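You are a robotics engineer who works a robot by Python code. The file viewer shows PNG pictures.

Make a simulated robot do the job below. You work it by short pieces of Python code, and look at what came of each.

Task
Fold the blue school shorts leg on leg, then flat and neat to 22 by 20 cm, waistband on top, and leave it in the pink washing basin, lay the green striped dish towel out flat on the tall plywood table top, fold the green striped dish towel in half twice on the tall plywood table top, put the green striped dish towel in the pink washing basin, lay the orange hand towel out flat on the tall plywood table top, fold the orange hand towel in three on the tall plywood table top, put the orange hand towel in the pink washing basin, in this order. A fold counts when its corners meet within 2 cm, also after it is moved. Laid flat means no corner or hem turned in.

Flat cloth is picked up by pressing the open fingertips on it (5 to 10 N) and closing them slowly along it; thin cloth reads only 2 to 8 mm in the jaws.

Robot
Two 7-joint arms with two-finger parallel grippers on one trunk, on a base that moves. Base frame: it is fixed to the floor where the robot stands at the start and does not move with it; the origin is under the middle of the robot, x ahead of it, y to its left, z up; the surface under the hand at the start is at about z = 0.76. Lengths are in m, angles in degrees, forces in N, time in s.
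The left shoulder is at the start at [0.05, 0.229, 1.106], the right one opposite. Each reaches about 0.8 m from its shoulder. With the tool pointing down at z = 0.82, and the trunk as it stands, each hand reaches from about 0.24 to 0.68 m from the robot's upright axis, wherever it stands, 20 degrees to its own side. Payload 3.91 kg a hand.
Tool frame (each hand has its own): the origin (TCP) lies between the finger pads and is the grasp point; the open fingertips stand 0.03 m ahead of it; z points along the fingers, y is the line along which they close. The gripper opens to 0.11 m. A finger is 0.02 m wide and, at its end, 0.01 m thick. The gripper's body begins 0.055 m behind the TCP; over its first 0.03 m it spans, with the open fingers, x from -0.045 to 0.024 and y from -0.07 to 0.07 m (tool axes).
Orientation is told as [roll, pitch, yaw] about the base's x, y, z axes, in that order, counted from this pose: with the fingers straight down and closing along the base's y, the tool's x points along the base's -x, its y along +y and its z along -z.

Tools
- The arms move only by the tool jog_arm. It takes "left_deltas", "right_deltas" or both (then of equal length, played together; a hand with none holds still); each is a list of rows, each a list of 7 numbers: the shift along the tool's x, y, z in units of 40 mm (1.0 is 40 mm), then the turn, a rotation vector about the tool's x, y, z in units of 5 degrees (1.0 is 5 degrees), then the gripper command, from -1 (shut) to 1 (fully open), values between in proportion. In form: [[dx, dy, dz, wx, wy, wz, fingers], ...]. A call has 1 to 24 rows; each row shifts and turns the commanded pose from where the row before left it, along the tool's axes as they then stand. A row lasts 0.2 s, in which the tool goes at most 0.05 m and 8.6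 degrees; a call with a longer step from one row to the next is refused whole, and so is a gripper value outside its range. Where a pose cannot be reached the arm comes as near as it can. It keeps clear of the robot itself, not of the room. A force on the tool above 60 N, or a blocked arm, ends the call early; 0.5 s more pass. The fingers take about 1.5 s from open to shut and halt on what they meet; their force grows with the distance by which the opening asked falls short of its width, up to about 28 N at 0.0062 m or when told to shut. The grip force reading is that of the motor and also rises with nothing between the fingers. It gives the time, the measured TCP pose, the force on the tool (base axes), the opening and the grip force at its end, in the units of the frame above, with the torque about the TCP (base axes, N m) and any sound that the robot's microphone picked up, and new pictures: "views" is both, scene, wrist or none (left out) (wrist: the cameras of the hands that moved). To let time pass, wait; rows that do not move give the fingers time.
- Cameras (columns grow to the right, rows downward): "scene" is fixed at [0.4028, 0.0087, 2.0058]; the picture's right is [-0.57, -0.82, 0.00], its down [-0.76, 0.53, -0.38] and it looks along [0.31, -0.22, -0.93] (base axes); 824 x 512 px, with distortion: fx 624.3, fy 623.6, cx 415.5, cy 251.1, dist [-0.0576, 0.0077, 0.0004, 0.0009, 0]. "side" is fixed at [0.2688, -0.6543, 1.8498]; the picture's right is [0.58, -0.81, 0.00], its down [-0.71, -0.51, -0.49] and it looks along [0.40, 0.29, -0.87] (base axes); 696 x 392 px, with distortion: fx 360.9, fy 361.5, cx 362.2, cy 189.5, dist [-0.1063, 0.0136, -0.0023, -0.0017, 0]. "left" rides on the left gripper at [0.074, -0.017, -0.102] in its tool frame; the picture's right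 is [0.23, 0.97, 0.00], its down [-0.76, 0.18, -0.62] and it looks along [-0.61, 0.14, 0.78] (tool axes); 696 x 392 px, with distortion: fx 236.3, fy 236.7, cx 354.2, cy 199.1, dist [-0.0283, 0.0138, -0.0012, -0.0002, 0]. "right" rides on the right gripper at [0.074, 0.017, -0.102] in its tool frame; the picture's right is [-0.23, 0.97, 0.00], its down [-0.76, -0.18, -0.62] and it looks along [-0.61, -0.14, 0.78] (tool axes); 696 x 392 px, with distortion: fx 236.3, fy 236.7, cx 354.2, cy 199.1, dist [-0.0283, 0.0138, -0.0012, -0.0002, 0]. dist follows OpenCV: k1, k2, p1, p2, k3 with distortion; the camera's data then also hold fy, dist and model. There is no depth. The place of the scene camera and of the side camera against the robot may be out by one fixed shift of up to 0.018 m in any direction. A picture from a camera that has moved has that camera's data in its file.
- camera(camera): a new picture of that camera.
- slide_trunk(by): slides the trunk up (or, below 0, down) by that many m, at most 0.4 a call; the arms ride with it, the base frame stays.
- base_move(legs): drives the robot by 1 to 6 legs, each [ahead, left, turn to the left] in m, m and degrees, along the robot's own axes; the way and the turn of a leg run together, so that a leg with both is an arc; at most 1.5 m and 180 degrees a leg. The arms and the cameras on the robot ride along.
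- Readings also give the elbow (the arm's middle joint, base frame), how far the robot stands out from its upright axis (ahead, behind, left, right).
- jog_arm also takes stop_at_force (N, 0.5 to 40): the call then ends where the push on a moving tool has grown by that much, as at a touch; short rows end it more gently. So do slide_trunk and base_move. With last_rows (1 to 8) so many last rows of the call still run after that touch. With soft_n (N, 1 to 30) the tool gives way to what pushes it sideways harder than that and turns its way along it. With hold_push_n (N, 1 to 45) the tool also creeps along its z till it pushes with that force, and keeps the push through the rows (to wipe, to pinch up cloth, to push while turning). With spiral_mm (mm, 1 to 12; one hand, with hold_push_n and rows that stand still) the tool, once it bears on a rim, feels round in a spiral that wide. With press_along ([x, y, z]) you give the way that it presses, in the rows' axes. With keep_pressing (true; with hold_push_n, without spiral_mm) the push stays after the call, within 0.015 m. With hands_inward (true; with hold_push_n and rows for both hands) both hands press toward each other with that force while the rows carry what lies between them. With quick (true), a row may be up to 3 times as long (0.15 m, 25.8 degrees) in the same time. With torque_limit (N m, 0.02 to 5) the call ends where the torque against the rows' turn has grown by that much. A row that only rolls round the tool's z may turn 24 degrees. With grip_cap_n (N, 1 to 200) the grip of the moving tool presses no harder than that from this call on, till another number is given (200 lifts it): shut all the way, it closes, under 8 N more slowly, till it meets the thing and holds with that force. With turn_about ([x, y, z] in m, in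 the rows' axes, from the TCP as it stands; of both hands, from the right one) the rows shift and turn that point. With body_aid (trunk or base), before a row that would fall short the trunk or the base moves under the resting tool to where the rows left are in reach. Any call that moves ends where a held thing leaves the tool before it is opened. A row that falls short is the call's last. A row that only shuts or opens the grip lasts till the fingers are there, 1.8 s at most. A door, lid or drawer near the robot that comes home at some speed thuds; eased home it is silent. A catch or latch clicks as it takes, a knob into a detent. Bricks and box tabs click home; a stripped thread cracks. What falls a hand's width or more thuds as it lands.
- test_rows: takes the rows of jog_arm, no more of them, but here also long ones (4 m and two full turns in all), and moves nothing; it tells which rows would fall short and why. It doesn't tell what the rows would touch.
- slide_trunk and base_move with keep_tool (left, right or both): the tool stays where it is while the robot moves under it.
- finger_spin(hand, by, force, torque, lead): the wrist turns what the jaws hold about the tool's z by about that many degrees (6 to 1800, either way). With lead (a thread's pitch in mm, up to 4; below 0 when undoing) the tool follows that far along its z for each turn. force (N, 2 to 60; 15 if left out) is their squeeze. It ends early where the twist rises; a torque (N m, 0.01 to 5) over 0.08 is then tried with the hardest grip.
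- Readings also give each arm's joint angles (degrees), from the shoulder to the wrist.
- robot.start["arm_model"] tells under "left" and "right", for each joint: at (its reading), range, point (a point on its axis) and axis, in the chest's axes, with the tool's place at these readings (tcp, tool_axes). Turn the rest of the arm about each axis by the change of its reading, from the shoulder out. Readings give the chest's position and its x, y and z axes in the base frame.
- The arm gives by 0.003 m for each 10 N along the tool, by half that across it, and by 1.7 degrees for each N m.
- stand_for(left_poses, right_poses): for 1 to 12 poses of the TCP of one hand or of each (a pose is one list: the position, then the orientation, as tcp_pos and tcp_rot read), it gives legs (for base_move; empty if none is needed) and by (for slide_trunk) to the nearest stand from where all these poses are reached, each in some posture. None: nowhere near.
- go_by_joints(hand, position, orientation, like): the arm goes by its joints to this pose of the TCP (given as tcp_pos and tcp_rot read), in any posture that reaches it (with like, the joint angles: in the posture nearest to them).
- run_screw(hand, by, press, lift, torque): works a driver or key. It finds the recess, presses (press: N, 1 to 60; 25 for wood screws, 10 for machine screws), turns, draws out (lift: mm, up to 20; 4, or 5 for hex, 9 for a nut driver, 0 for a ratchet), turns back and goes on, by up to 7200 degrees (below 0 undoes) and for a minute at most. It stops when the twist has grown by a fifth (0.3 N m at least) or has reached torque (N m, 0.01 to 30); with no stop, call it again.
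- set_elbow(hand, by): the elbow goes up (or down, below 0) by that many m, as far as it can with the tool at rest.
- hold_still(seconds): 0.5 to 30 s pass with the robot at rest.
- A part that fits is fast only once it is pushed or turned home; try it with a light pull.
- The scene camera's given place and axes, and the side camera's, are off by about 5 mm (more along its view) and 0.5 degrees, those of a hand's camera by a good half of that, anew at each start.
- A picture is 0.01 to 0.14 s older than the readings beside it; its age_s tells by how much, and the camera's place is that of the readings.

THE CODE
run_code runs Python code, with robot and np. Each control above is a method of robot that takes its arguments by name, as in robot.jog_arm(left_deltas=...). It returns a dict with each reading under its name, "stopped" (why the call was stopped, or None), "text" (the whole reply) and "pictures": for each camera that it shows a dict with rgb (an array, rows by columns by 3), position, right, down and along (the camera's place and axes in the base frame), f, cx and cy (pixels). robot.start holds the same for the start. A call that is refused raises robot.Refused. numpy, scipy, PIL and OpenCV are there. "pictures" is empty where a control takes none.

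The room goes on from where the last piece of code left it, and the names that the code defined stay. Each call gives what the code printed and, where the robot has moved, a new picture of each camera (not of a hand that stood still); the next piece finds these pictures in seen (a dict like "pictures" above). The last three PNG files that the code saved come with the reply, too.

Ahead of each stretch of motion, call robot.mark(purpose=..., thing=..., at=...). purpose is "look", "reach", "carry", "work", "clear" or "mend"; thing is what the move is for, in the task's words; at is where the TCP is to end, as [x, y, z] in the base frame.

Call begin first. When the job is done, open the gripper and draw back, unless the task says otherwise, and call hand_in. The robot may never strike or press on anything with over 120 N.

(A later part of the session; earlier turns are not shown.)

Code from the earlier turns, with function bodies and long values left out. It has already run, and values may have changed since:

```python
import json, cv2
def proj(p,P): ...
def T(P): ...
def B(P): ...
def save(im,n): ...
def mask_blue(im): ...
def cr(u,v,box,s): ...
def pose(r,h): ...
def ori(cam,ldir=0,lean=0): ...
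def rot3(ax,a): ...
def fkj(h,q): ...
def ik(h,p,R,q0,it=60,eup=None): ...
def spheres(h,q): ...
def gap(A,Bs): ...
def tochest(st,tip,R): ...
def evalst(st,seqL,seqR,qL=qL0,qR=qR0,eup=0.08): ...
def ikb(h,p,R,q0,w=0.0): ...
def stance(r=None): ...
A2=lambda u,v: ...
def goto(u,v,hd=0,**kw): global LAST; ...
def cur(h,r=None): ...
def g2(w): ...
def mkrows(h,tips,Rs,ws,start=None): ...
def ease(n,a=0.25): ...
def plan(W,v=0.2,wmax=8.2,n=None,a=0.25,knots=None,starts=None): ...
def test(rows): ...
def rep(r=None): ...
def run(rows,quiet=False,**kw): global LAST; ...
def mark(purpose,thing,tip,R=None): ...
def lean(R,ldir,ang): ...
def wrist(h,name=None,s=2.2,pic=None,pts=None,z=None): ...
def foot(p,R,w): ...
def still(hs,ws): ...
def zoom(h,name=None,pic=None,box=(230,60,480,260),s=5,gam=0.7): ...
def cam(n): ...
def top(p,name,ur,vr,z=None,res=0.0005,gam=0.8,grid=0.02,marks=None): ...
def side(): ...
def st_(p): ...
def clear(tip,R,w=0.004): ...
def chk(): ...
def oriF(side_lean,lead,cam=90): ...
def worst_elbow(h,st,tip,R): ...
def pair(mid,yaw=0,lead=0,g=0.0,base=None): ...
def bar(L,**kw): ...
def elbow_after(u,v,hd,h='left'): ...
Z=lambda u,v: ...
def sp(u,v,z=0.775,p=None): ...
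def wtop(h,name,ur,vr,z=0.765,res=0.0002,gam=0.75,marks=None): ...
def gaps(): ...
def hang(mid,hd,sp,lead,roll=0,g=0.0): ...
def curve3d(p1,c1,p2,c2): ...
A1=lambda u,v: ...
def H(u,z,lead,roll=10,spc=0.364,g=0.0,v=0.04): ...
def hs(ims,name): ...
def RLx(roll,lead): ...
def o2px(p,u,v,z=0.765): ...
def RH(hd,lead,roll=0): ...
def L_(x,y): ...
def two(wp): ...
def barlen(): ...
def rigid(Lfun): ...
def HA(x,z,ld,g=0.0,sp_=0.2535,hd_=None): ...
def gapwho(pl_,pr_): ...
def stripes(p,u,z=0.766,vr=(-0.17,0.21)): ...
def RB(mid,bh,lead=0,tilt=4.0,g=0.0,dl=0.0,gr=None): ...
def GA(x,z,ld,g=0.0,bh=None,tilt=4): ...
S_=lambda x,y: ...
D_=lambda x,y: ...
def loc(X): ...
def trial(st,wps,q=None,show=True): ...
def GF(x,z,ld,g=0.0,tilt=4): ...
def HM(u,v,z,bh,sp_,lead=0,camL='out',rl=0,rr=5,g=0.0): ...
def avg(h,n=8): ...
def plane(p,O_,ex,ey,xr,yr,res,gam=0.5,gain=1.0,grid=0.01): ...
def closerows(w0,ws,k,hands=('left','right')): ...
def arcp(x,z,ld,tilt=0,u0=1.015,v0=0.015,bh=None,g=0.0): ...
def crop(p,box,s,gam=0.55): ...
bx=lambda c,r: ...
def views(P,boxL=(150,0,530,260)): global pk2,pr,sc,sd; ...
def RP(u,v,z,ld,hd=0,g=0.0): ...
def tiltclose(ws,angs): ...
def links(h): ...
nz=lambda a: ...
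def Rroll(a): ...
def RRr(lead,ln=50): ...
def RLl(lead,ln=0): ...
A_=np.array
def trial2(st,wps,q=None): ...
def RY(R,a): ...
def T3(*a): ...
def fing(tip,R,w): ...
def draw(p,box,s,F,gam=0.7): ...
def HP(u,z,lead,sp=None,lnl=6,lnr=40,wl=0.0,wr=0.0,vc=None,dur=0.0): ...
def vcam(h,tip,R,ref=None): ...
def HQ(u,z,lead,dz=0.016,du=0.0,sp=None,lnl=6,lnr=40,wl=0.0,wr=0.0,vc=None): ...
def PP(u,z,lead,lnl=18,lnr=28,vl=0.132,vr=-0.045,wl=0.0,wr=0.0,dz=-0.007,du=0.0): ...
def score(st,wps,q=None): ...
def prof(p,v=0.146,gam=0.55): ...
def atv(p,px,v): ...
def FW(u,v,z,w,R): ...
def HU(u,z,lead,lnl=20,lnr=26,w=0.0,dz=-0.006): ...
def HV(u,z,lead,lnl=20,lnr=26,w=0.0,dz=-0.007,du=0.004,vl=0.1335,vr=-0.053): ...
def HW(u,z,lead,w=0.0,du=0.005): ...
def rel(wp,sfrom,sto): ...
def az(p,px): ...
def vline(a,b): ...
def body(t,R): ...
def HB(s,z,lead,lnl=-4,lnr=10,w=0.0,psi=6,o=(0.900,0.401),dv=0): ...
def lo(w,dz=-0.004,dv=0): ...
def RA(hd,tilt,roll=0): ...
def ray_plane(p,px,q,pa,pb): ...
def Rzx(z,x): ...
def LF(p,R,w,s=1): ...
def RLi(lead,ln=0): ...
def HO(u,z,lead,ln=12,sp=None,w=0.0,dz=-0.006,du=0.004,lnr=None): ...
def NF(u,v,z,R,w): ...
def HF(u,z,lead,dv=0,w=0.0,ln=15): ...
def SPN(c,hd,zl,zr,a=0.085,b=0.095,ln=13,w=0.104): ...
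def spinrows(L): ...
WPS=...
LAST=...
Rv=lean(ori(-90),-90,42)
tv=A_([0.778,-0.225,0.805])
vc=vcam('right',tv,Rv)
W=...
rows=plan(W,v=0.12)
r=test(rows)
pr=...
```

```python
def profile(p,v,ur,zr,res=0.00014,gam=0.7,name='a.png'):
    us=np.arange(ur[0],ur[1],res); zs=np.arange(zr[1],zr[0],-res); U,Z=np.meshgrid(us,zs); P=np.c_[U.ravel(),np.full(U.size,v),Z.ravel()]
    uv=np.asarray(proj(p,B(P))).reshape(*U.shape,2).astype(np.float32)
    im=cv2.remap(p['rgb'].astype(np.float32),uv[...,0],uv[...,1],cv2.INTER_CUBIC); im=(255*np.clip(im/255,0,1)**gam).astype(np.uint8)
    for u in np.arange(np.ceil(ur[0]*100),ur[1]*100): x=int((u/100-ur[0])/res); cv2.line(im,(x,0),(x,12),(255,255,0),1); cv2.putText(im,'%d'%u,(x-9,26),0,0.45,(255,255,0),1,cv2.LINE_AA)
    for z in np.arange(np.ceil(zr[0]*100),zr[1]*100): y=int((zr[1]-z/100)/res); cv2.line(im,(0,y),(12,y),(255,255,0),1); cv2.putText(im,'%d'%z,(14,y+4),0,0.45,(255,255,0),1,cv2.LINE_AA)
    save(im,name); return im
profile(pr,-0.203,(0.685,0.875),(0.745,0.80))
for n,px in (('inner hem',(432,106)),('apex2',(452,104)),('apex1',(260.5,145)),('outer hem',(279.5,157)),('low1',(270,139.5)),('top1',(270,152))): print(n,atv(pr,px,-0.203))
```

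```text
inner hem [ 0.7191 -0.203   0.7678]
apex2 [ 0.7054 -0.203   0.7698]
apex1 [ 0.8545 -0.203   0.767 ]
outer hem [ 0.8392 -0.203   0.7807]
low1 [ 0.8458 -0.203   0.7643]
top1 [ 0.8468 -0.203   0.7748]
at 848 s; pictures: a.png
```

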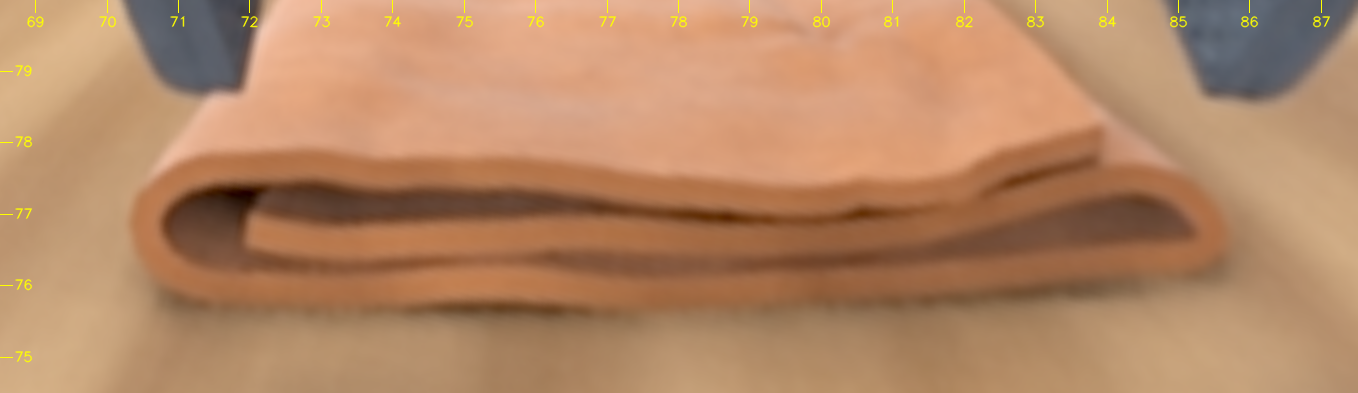

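```python
RW=lean(ori(-90),-90,8); print(RW[:,1])
W={'right':[(A_([0.797,-0.19,0.80]),lean(ori(-90),-90,18),0.045),(A_([0.80,-0.178,0.782]),RW,0.036)]}
rows=plan(W,v=0.1,a=0.3); gaps(); r=test(rows)
if 'every row' in r['text']:
    mark('mend','orange hand towel',[0.80,-0.178,0.767],RW); run(rows,quiet=True)
    run(plan({'right':[(A_([0.80,-0.178,0.762]),RW,0.036)]},v=0.03,a=0),stop_at_force=2.5,quiet=True); print(cur('right')[0])
    run(still(['right'],[0.036]*3),hold_push_n=4.5,keep_pressing=True,quiet=True); p0=avg('right',2)
    run(closerows(0.036,[0.032,0.028,0.024,0.024],-0.5,['right']),hold_push_n=4.5,keep_pressing=True); p1=avg('right',2)
    save(np.vstack([crop(p,(220,50,520,180),4,0.7) for p in (p0,p1)]),'a.png')
```

```text
[-1. -0. -0.]
gap min 0.135 ik err 0.0 end q [112.  32. -93.  77. -75.  80. -46.] [ 119.   14. -128.   56.  -43.   80.  120.]
6 rows: every row is in reach
[ 0.8    -0.1777  0.7701]
frame diff 27.3
left tip [0.7893 0.0599 0.8446] z [ 0.27 -0.26 -0.93] x [-0.08 -0.97  0.25] w 0.0609 gf 0.0 F [-0.6  0.8 -0.2] q [112, 32, -93, 77, -75, 80, -46] elb [0.52 0.32 0.98]
right tip [ 0.8048 -0.1775  0.7678] z [-0.    0.15 -0.99] x [-0.   -0.99 -0.15] w 0.0228 gf 1.2 F [-1.8  0.2  4.4] q [116, 14, -125, 55, -46, 80, 120] elb [ 0.54 -0.35  1.  ]
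stance [ 0.2118 -0.059   0.0226  0.8793] t 852.9 stopped None
["right joints allow a turn about the tool's z of: [60.0, -300.0]", 'stops so far: 1']
frame diff 7.38
at 853 s; pictures: scene, right, side, a.png
```

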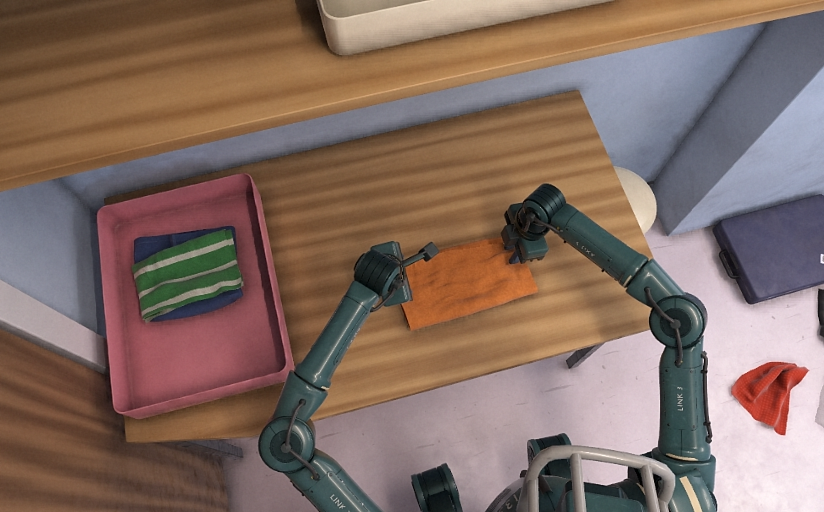

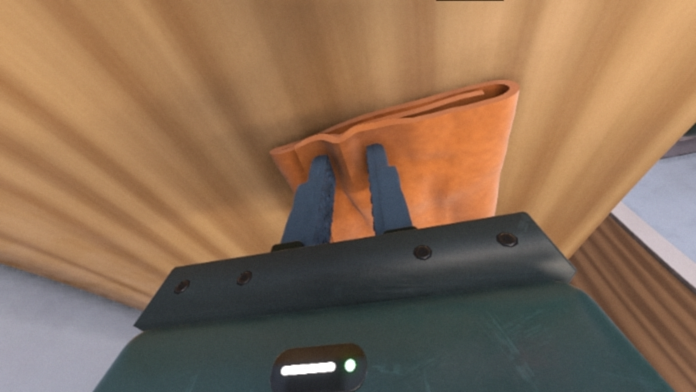

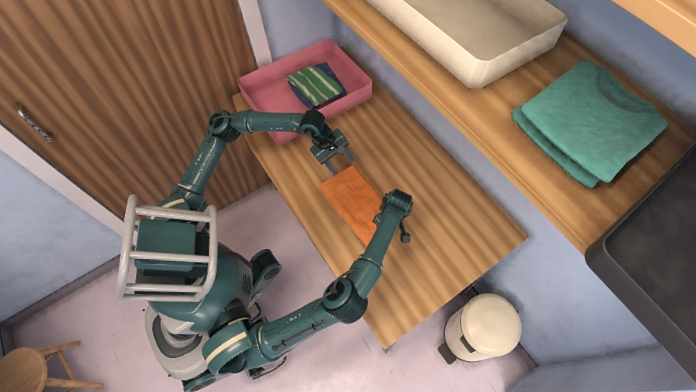

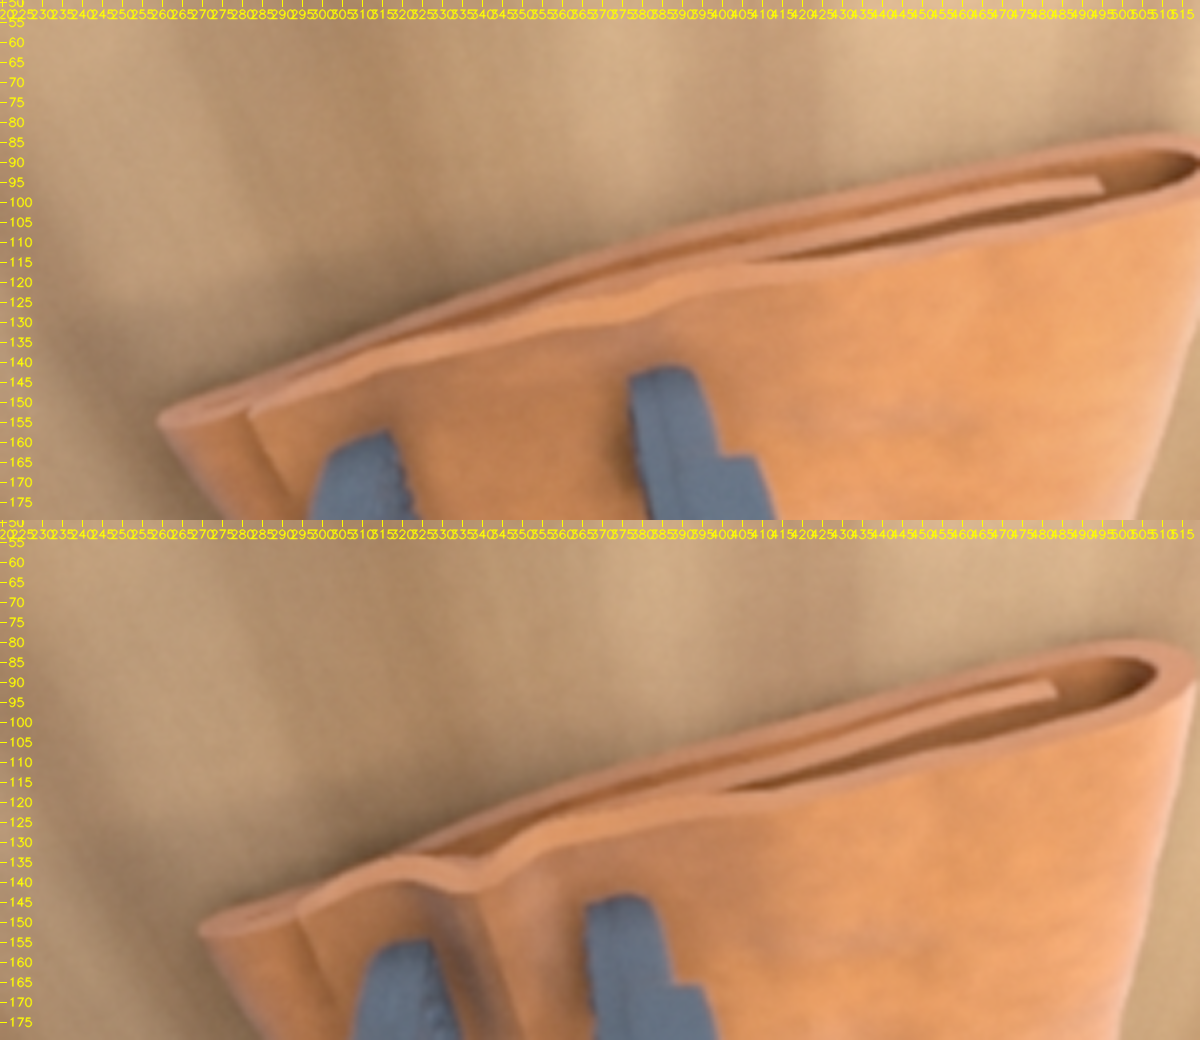

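```python
run(closerows(0.024,[0.028,0.032,0.036],-0.5,['right']),hold_push_n=4.5,quiet=True)
RW2=lean(RW,0,4.1); t,R=cur('right')
W={'right':[(t+[0,0,0.014],RW,0.04),(A_([0.762,-0.178,0.789]),RW2,0.07),(A_([0.759,-0.178,0.779]),RW2,0.07)]}
run(plan(W,v=0.08,a=0.2),quiet=True); p0=avg('right',3); im0=profile(p0,-0.203,(0.685,0.875),(0.745,0.80))
run(plan({'right':[(A_([0.759,-0.178,0.766]),RW2,0.07)]},v=0.025,a=0),stop_at_force=2.5,quiet=True); print(cur('right')[0])
run(still(['right'],[0.07]*3),hold_push_n=3.5,keep_pressing=True); p1=avg('right',3); im1=profile(p1,-0.203,(0.685,0.875),(0.745,0.80))
save(np.vstack([im0,im1]),'a.png')
```

```text
frame diff 7.45
[ 0.7591 -0.1778  0.7718]
left tip [0.7894 0.0598 0.8445] z [ 0.27 -0.26 -0.93] x [-0.08 -0.97  0.25] w 0.0609 gf 0.1 F [-0.4  0.9 -0.3] q [112, 32, -93, 77, -75, 80, -46] elb [0.52 0.32 0.98]
right tip [ 0.759  -0.1777  0.7705] z [-0.07  0.14 -0.99] x [-0.01 -0.99 -0.14] w 0.0694 gf 0.0 F [-0.5  0.1  2.5] q [120, 19, -125, 67, -45, 80, 125] elb [ 0.53 -0.37  1.02]
stance [ 0.2121 -0.059   0.0226  0.8793] t 858.0 stopped None
["right joints allow a turn about the tool's z of: [50.0, -300.0]", 'stops so far: 1']
frame diff 12.89
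at 858 s; pictures: scene, right, side, a.png
```

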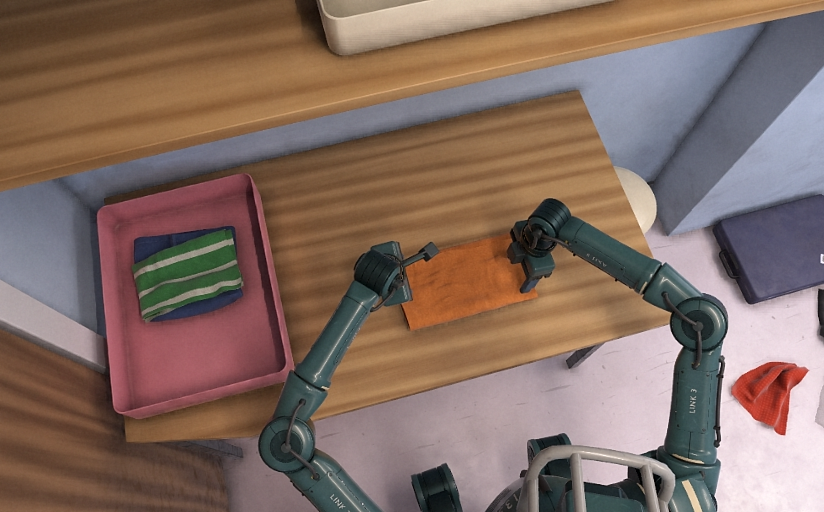

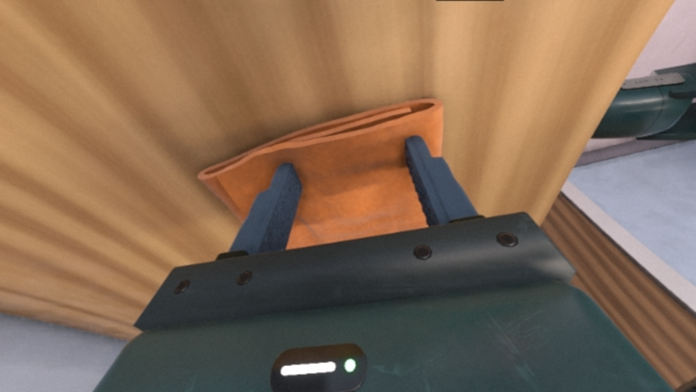

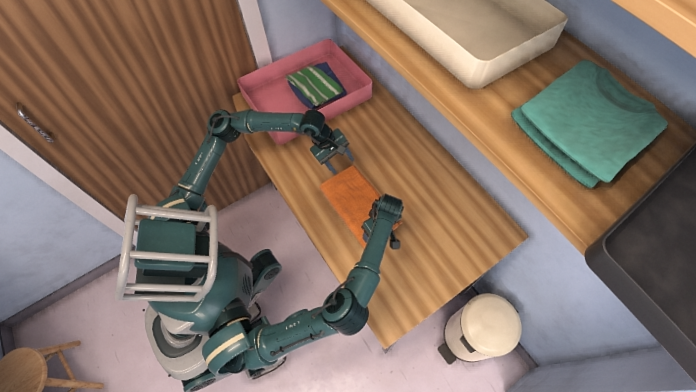

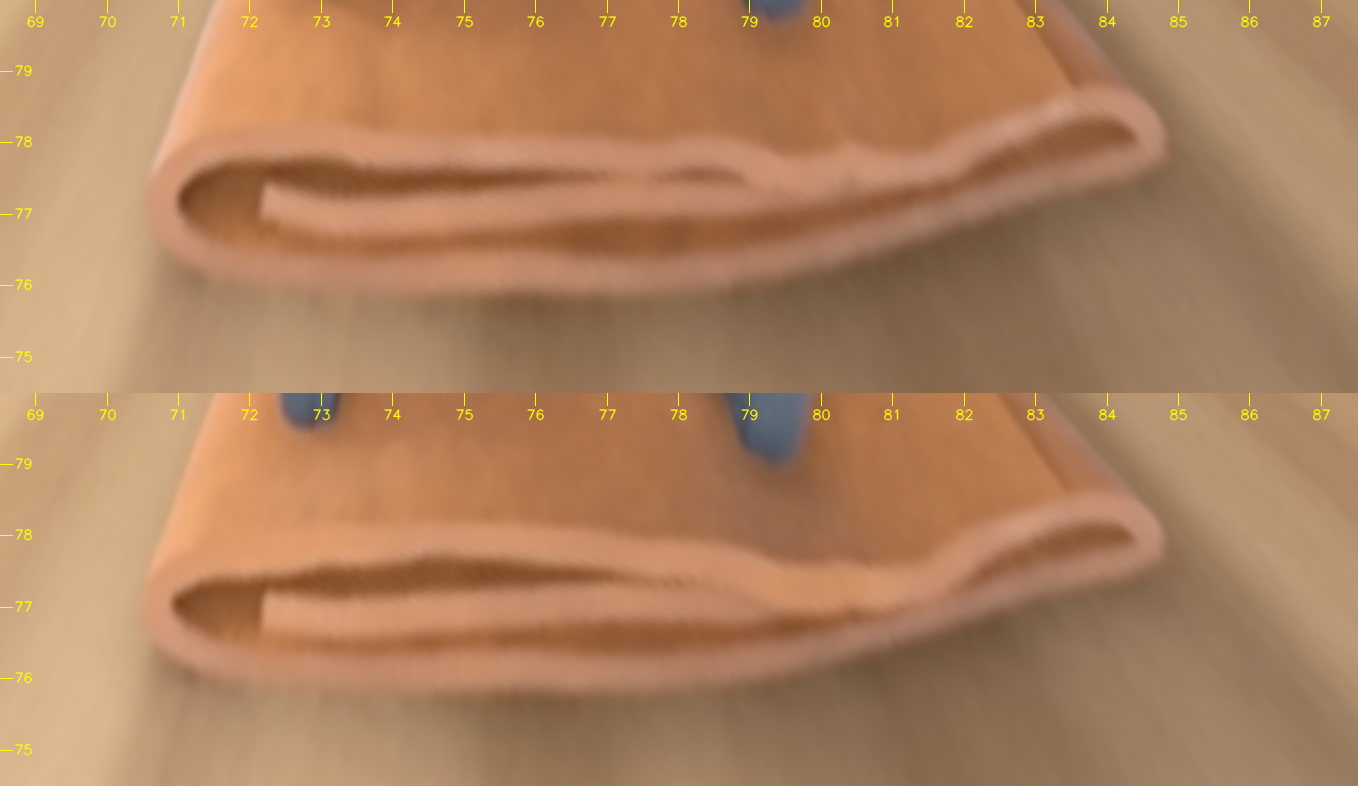

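```python
run(closerows(0.07,[0.066,0.062,0.058,0.058],-0.5,['right']),hold_push_n=3.5,keep_pressing=True); p2=avg('right',3); im2=profile(p2,-0.203,(0.685,0.875),(0.745,0.80))
save(np.vstack([im1,im2]),'a.png')
```

```text
left tip [0.7893 0.0599 0.8446] z [ 0.27 -0.26 -0.93] x [-0.08 -0.97  0.25] w 0.0609 gf 0.1 F [-0.4  1.  -0.4] q [112, 32, -93, 77, -75, 80, -46] elb [0.52 0.32 0.98]
right tip [ 0.7644 -0.1773  0.7693] z [-0.07  0.14 -0.99] x [-0.01 -0.99 -0.14] w 0.0568 gf 0.1 F [-1.5 -0.2  4. ] q [120, 18, -125, 65, -45, 81, 125] elb [ 0.53 -0.37  1.02]
stance [ 0.212  -0.0591  0.0226  0.8793] t 859.0 stopped None
["right joints allow a turn about the tool's z of: [50.0, -300.0]", 'stops so far: 1']
frame diff 5.79
at 859 s; pictures: scene, right, side, a.png
```

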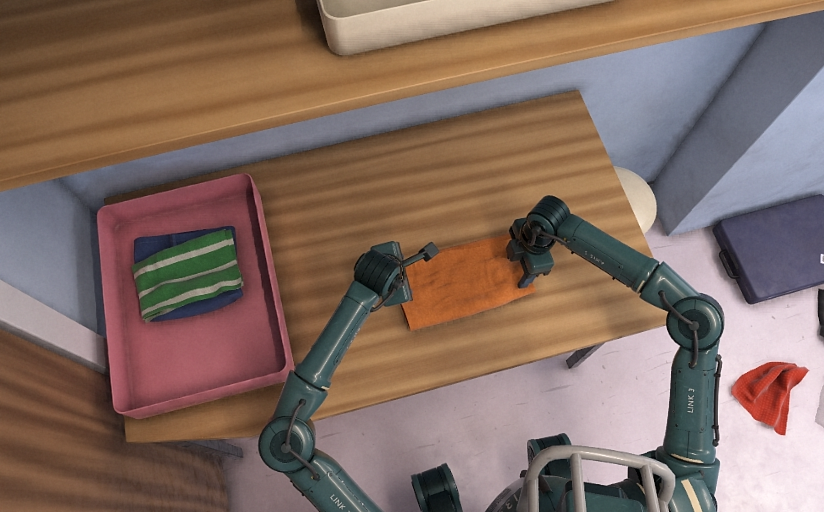

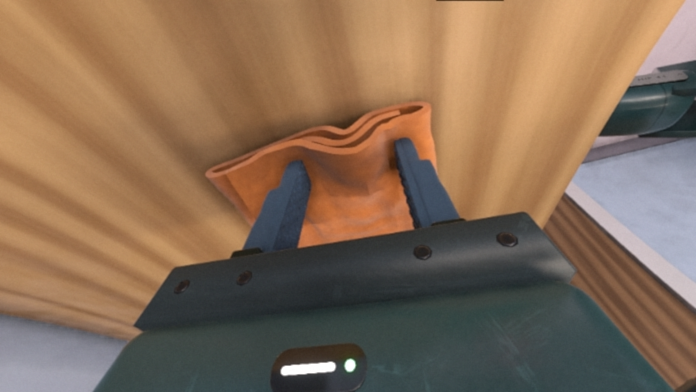

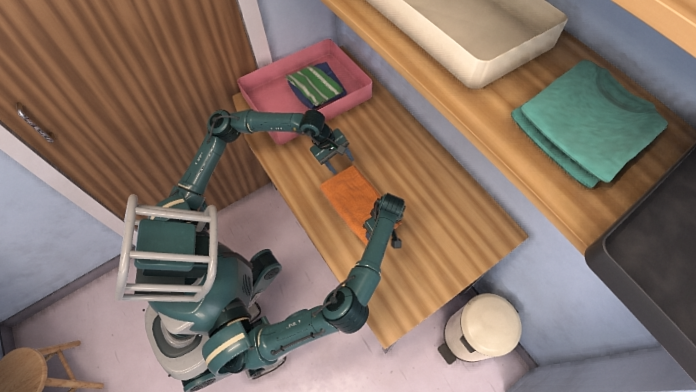

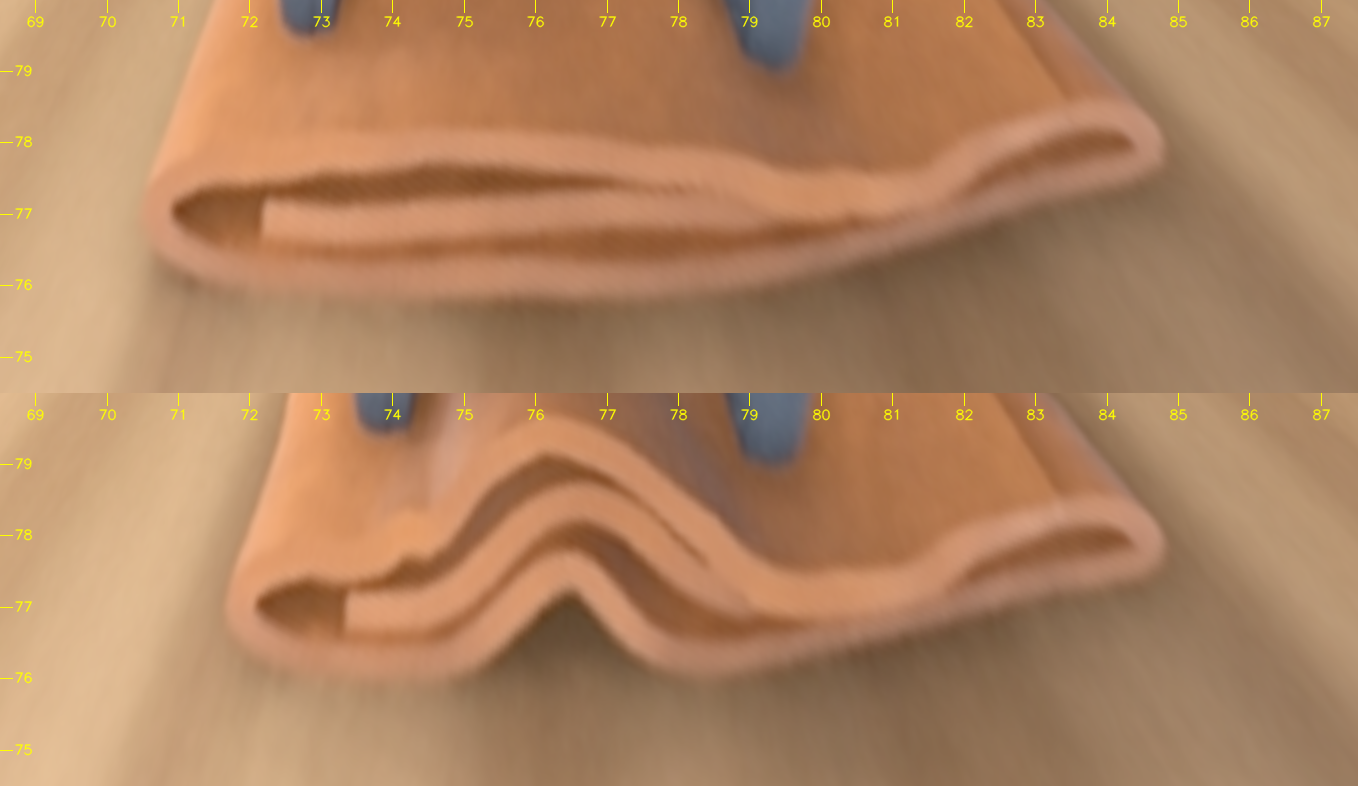

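```python
run(closerows(0.058,[0.062,0.066,0.071],-0.5,['right']),hold_push_n=3.5,quiet=True)
t,R=cur('right'); RW=lean(ori(-90),-90,6)
W={'right':[(t+[0.001,0,0.016],RW2,0.066),(A_([0.80,-0.181,0.79]),RW,0.026),(A_([0.805,-0.181,0.778]),RW,0.024)]}
run(plan(W,v=0.06,a=0.2,n=8),quiet=True); p0=avg('right',2); im0=profile(p0,-0.203,(0.685,0.875),(0.75,0.805))
run(plan({'right':[(A_([0.805,-0.181,0.764]),RW,0.024)]},v=0.025,a=0),stop_at_force=2.0,quiet=True); print(cur('right')[0])
run(still(['right'],[0.024,0.024,0.020,0.016,0.012,0.012]),hold_push_n=3.0,keep_pressing=True); p1=avg('right',2); im1=profile(p1,-0.203,(0.685,0.875),(0.75,0.805))
save(np.vstack([im0,im1]),'a.png'); save(crop(p1,(270,90,430,200),7,0.7),'b.png')
```

```text
frame diff 9.17
[ 0.8045 -0.1804  0.7703]
left tip [0.7894 0.0598 0.8445] z [ 0.27 -0.26 -0.93] x [-0.08 -0.97  0.25] w 0.0609 gf 0.0 F [-0.7  1.  -0.6] q [112, 32, -93, 77, -75, 80, -46] elb [0.52 0.32 0.98]
right tip [ 0.8042 -0.1803  0.7686] z [-0.    0.1  -0.99] x [ 0.   -0.99 -0.1 ] w 0.0119 gf 3.8 F [-0.3 -0.   3. ] q [116, 14, -125, 55, -48, 81, 121] elb [ 0.54 -0.35  1.  ]
stance [ 0.2121 -0.059   0.0226  0.8792] t 865.4 stopped None
["right joints allow a turn about the tool's z of: [60.0, -300.0]", 'stops so far: 1']
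frame diff 7.04
at 865 s; pictures: scene, right, side, a.png, b.png
```

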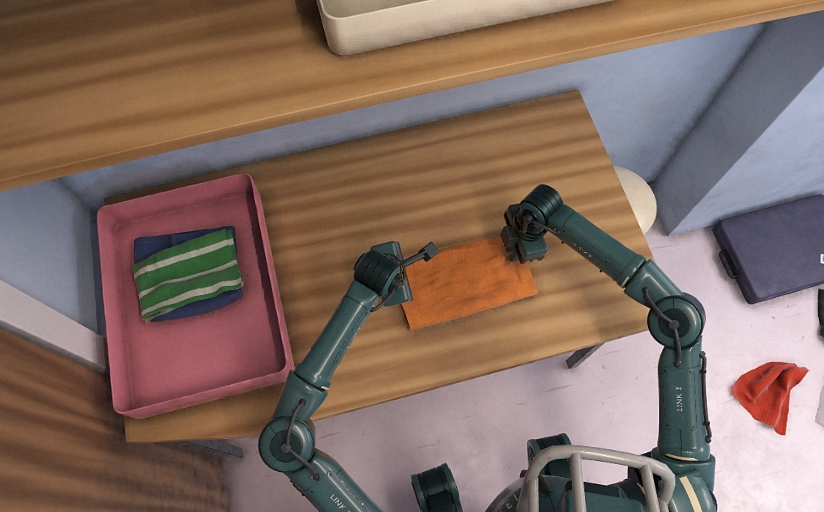

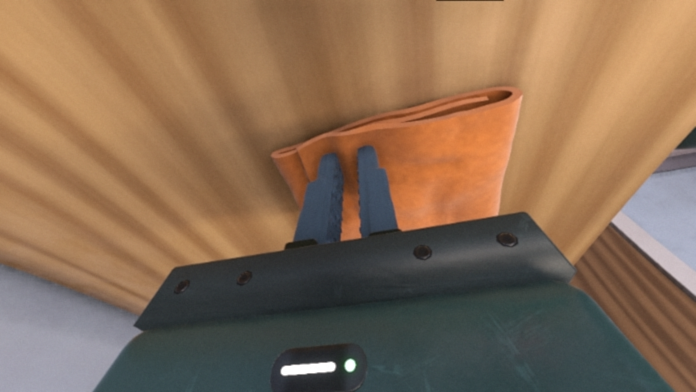

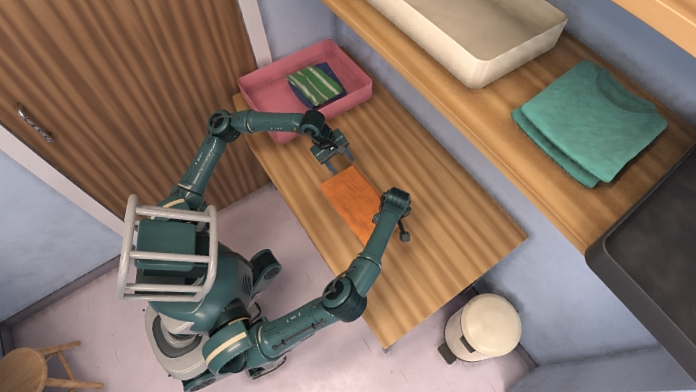

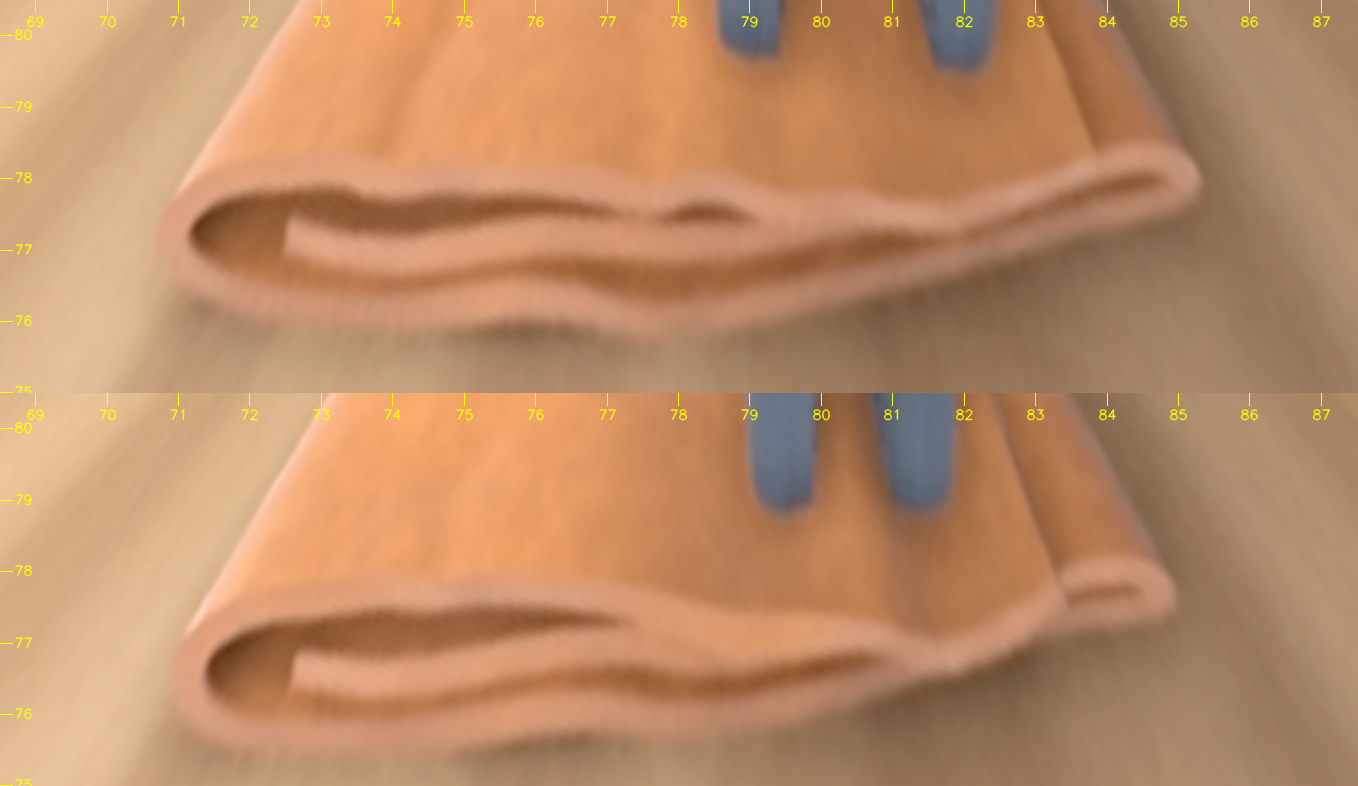

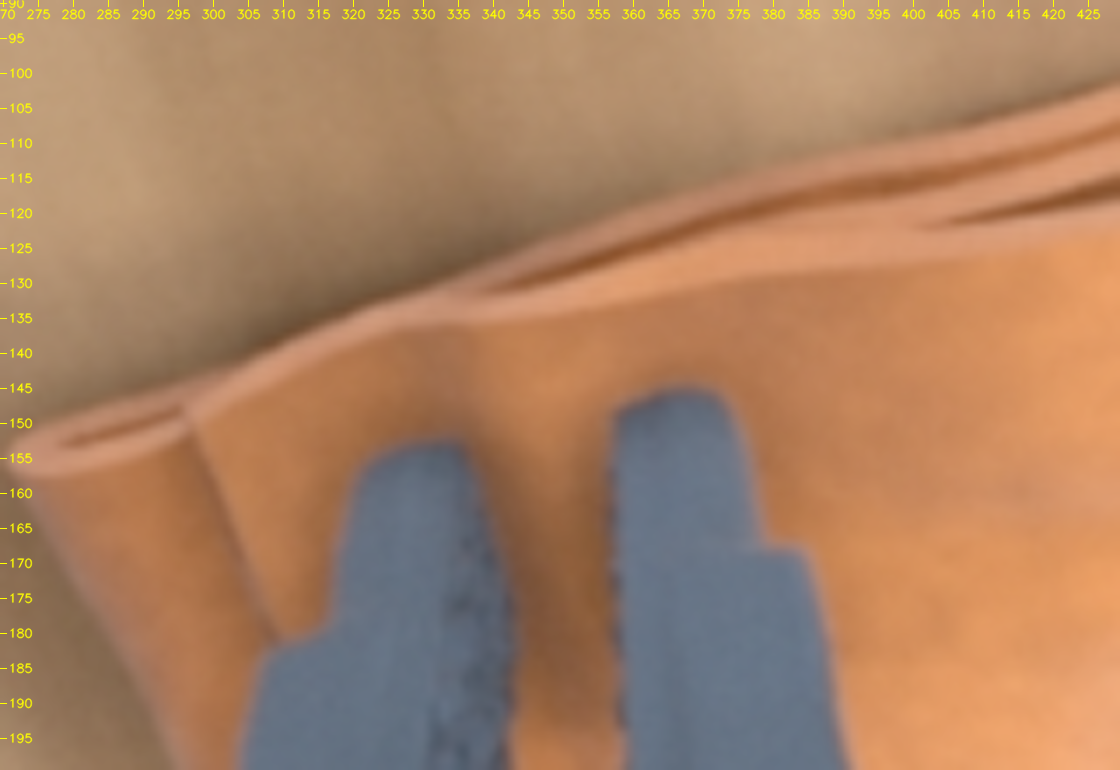

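```python
run(still(['right'],[0.016,0.020,0.024]),hold_push_n=3.0,quiet=True)
t,R=cur('right')
W={'right':[(t+[0,0,0.007],RW,0.025),(A_([0.801,-0.181,0.778]),RW,0.038)]}
run(plan(W,v=0.05,a=0,n=4),quiet=True)
run(plan({'right':[(A_([0.801,-0.181,0.764]),RW,0.038)]},v=0.025,a=0),stop_at_force=2.0,quiet=True); print(cur('right')[0])
run(still(['right'],[0.038,0.038,0.033,0.028,0.023,0.018,0.014,0.014]),hold_push_n=4.5,keep_pressing=True); p1=avg('right',2); im1=profile(p1,-0.203,(0.685,0.875),(0.75,0.805))
save(crop(p1,(270,90,430,200),7,0.7),'b.png')
```

```text
[ 0.8012 -0.1806  0.7698]
left tip [0.7893 0.0599 0.8446] z [ 0.27 -0.26 -0.93] x [-0.08 -0.97  0.25] w 0.0609 gf 0.2 F [-0.7  1.  -0.6] q [112, 32, -93, 77, -75, 80, -46] elb [0.52 0.32 0.98]
right tip [ 0.8007 -0.18    0.7675] z [ 0.01  0.1  -0.99] x [-0.   -0.99 -0.1 ] w 0.0139 gf 4.1 F [-0.5 -0.3  4.3] q [117, 14, -125, 57, -48, 80, 122] elb [ 0.54 -0.35  1.01]
stance [ 0.212  -0.0591  0.0226  0.8793] t 870.4 stopped None
["right joints allow a turn about the tool's z of: [60.0, -300.0]", 'stops so far: 1']
frame diff 1.32
at 870 s; pictures: scene, right, side, a.png, b.png
```

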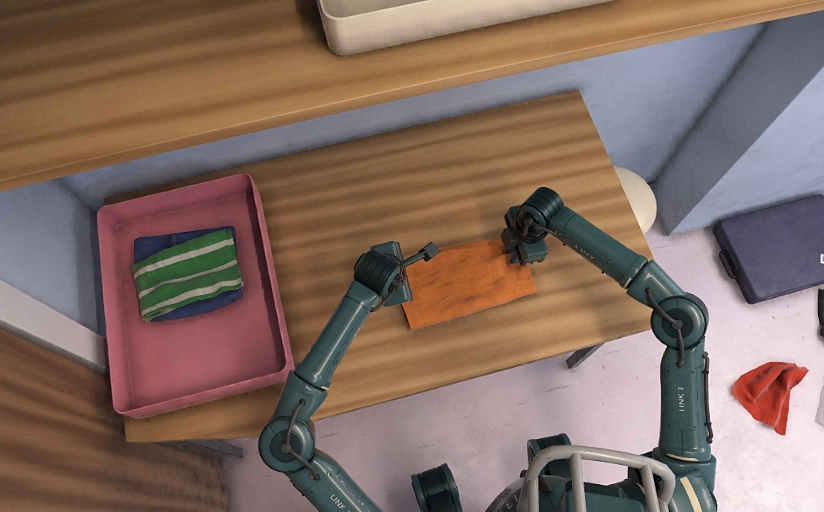

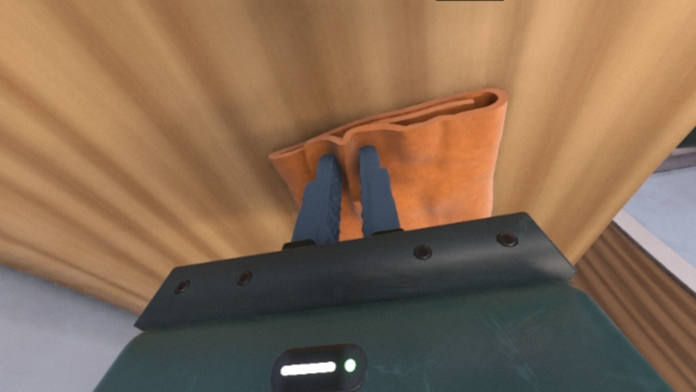

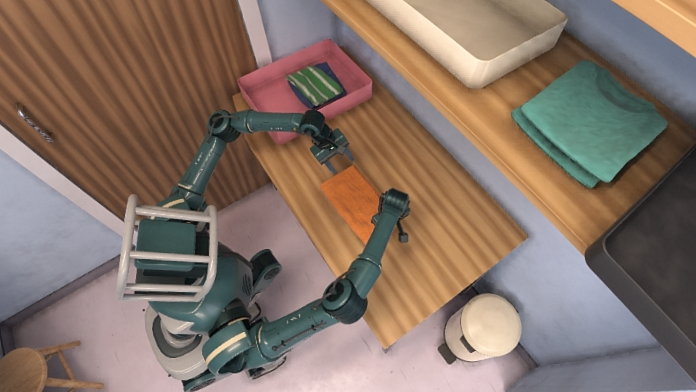

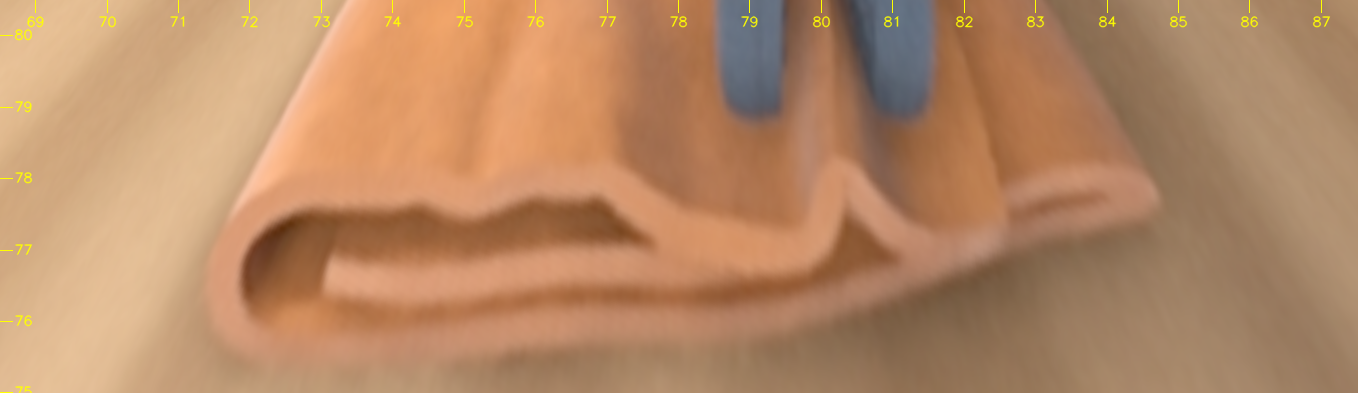

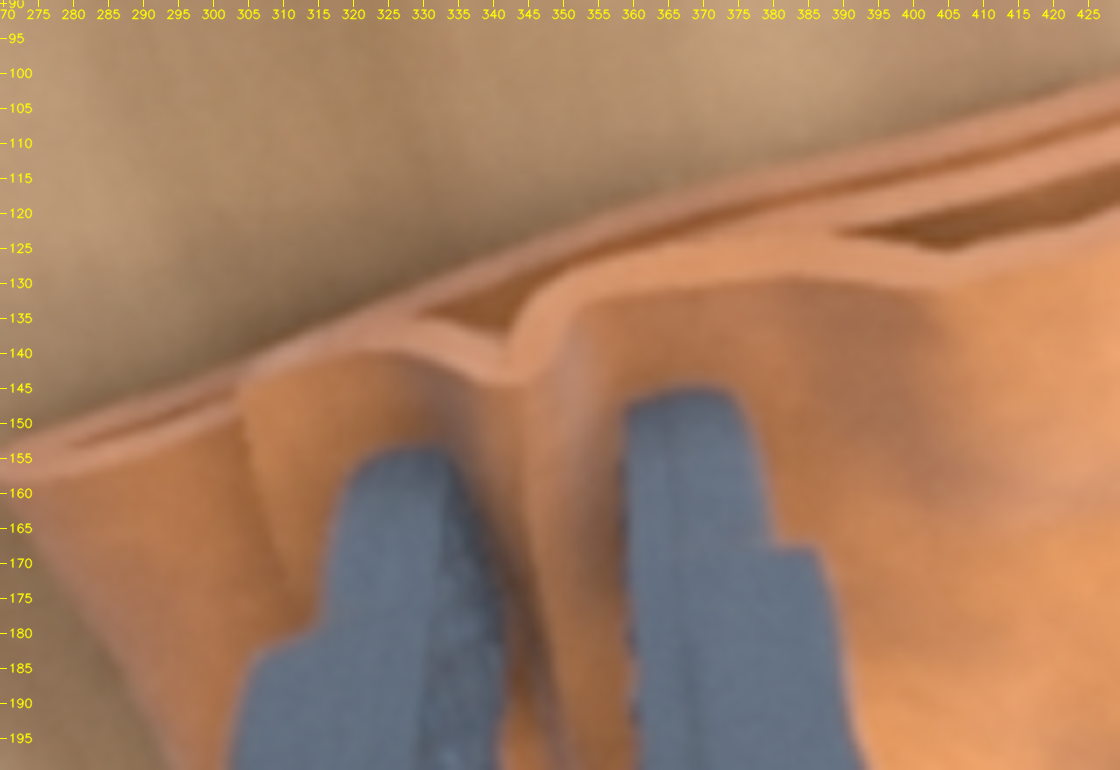

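```python
run({'right':[[0,0,0,0,0,0,g2(0.0105)],[0,0,-0.001/0.04,0,0,0,g2(0.0065)],[0,0,-0.002/0.04,0,0,0,g2(0.0065)],[0,0,-0.001/0.04,0,0,0,g2(0.0065)]]},quiet=True); print(LAST['right_width'],LAST['right_finger_force'],cur('right')[0])
t,R=cur('right')
run(plan({'right':[(t+[-0.006,0,0.028],RW,0.0065)]},v=0.04,a=0.3)); p1=avg('right',2); im1=profile(p1,-0.203,(0.685,0.875),(0.75,0.83))
top(avg('scene',2),'c.png',(0.66,0.90),(-0.24,0.12),res=0.0004)
```

```text
0.0092 13.5 [ 0.8006 -0.1801  0.7695]
left tip [0.7896 0.0598 0.8444] z [ 0.27 -0.26 -0.93] x [-0.08 -0.97  0.25] w 0.0609 gf 0.1 F [-0.7  0.9 -0.4] q [112, 32, -93, 77, -75, 80, -46] elb [0.52 0.32 0.98]
right tip [ 0.795  -0.1805  0.797 ] z [ 0.   0.1 -1. ] x [-0.  -1.  -0.1] w 0.0092 gf 13.1 F [-0.2  0.5 -1. ] q [120, 14, -124, 56, -48, 84, 122] elb [ 0.53 -0.35  1.02]
stance [ 0.2123 -0.0591  0.0226  0.8792] t 873.4 stopped None
["right joints allow a turn about the tool's z of: [60.0, -300.0]", 'stops so far: 1']
frame diff 8.08
frame diff 1.62
at 873 s; pictures: scene, right, side, a.png, c.png
```

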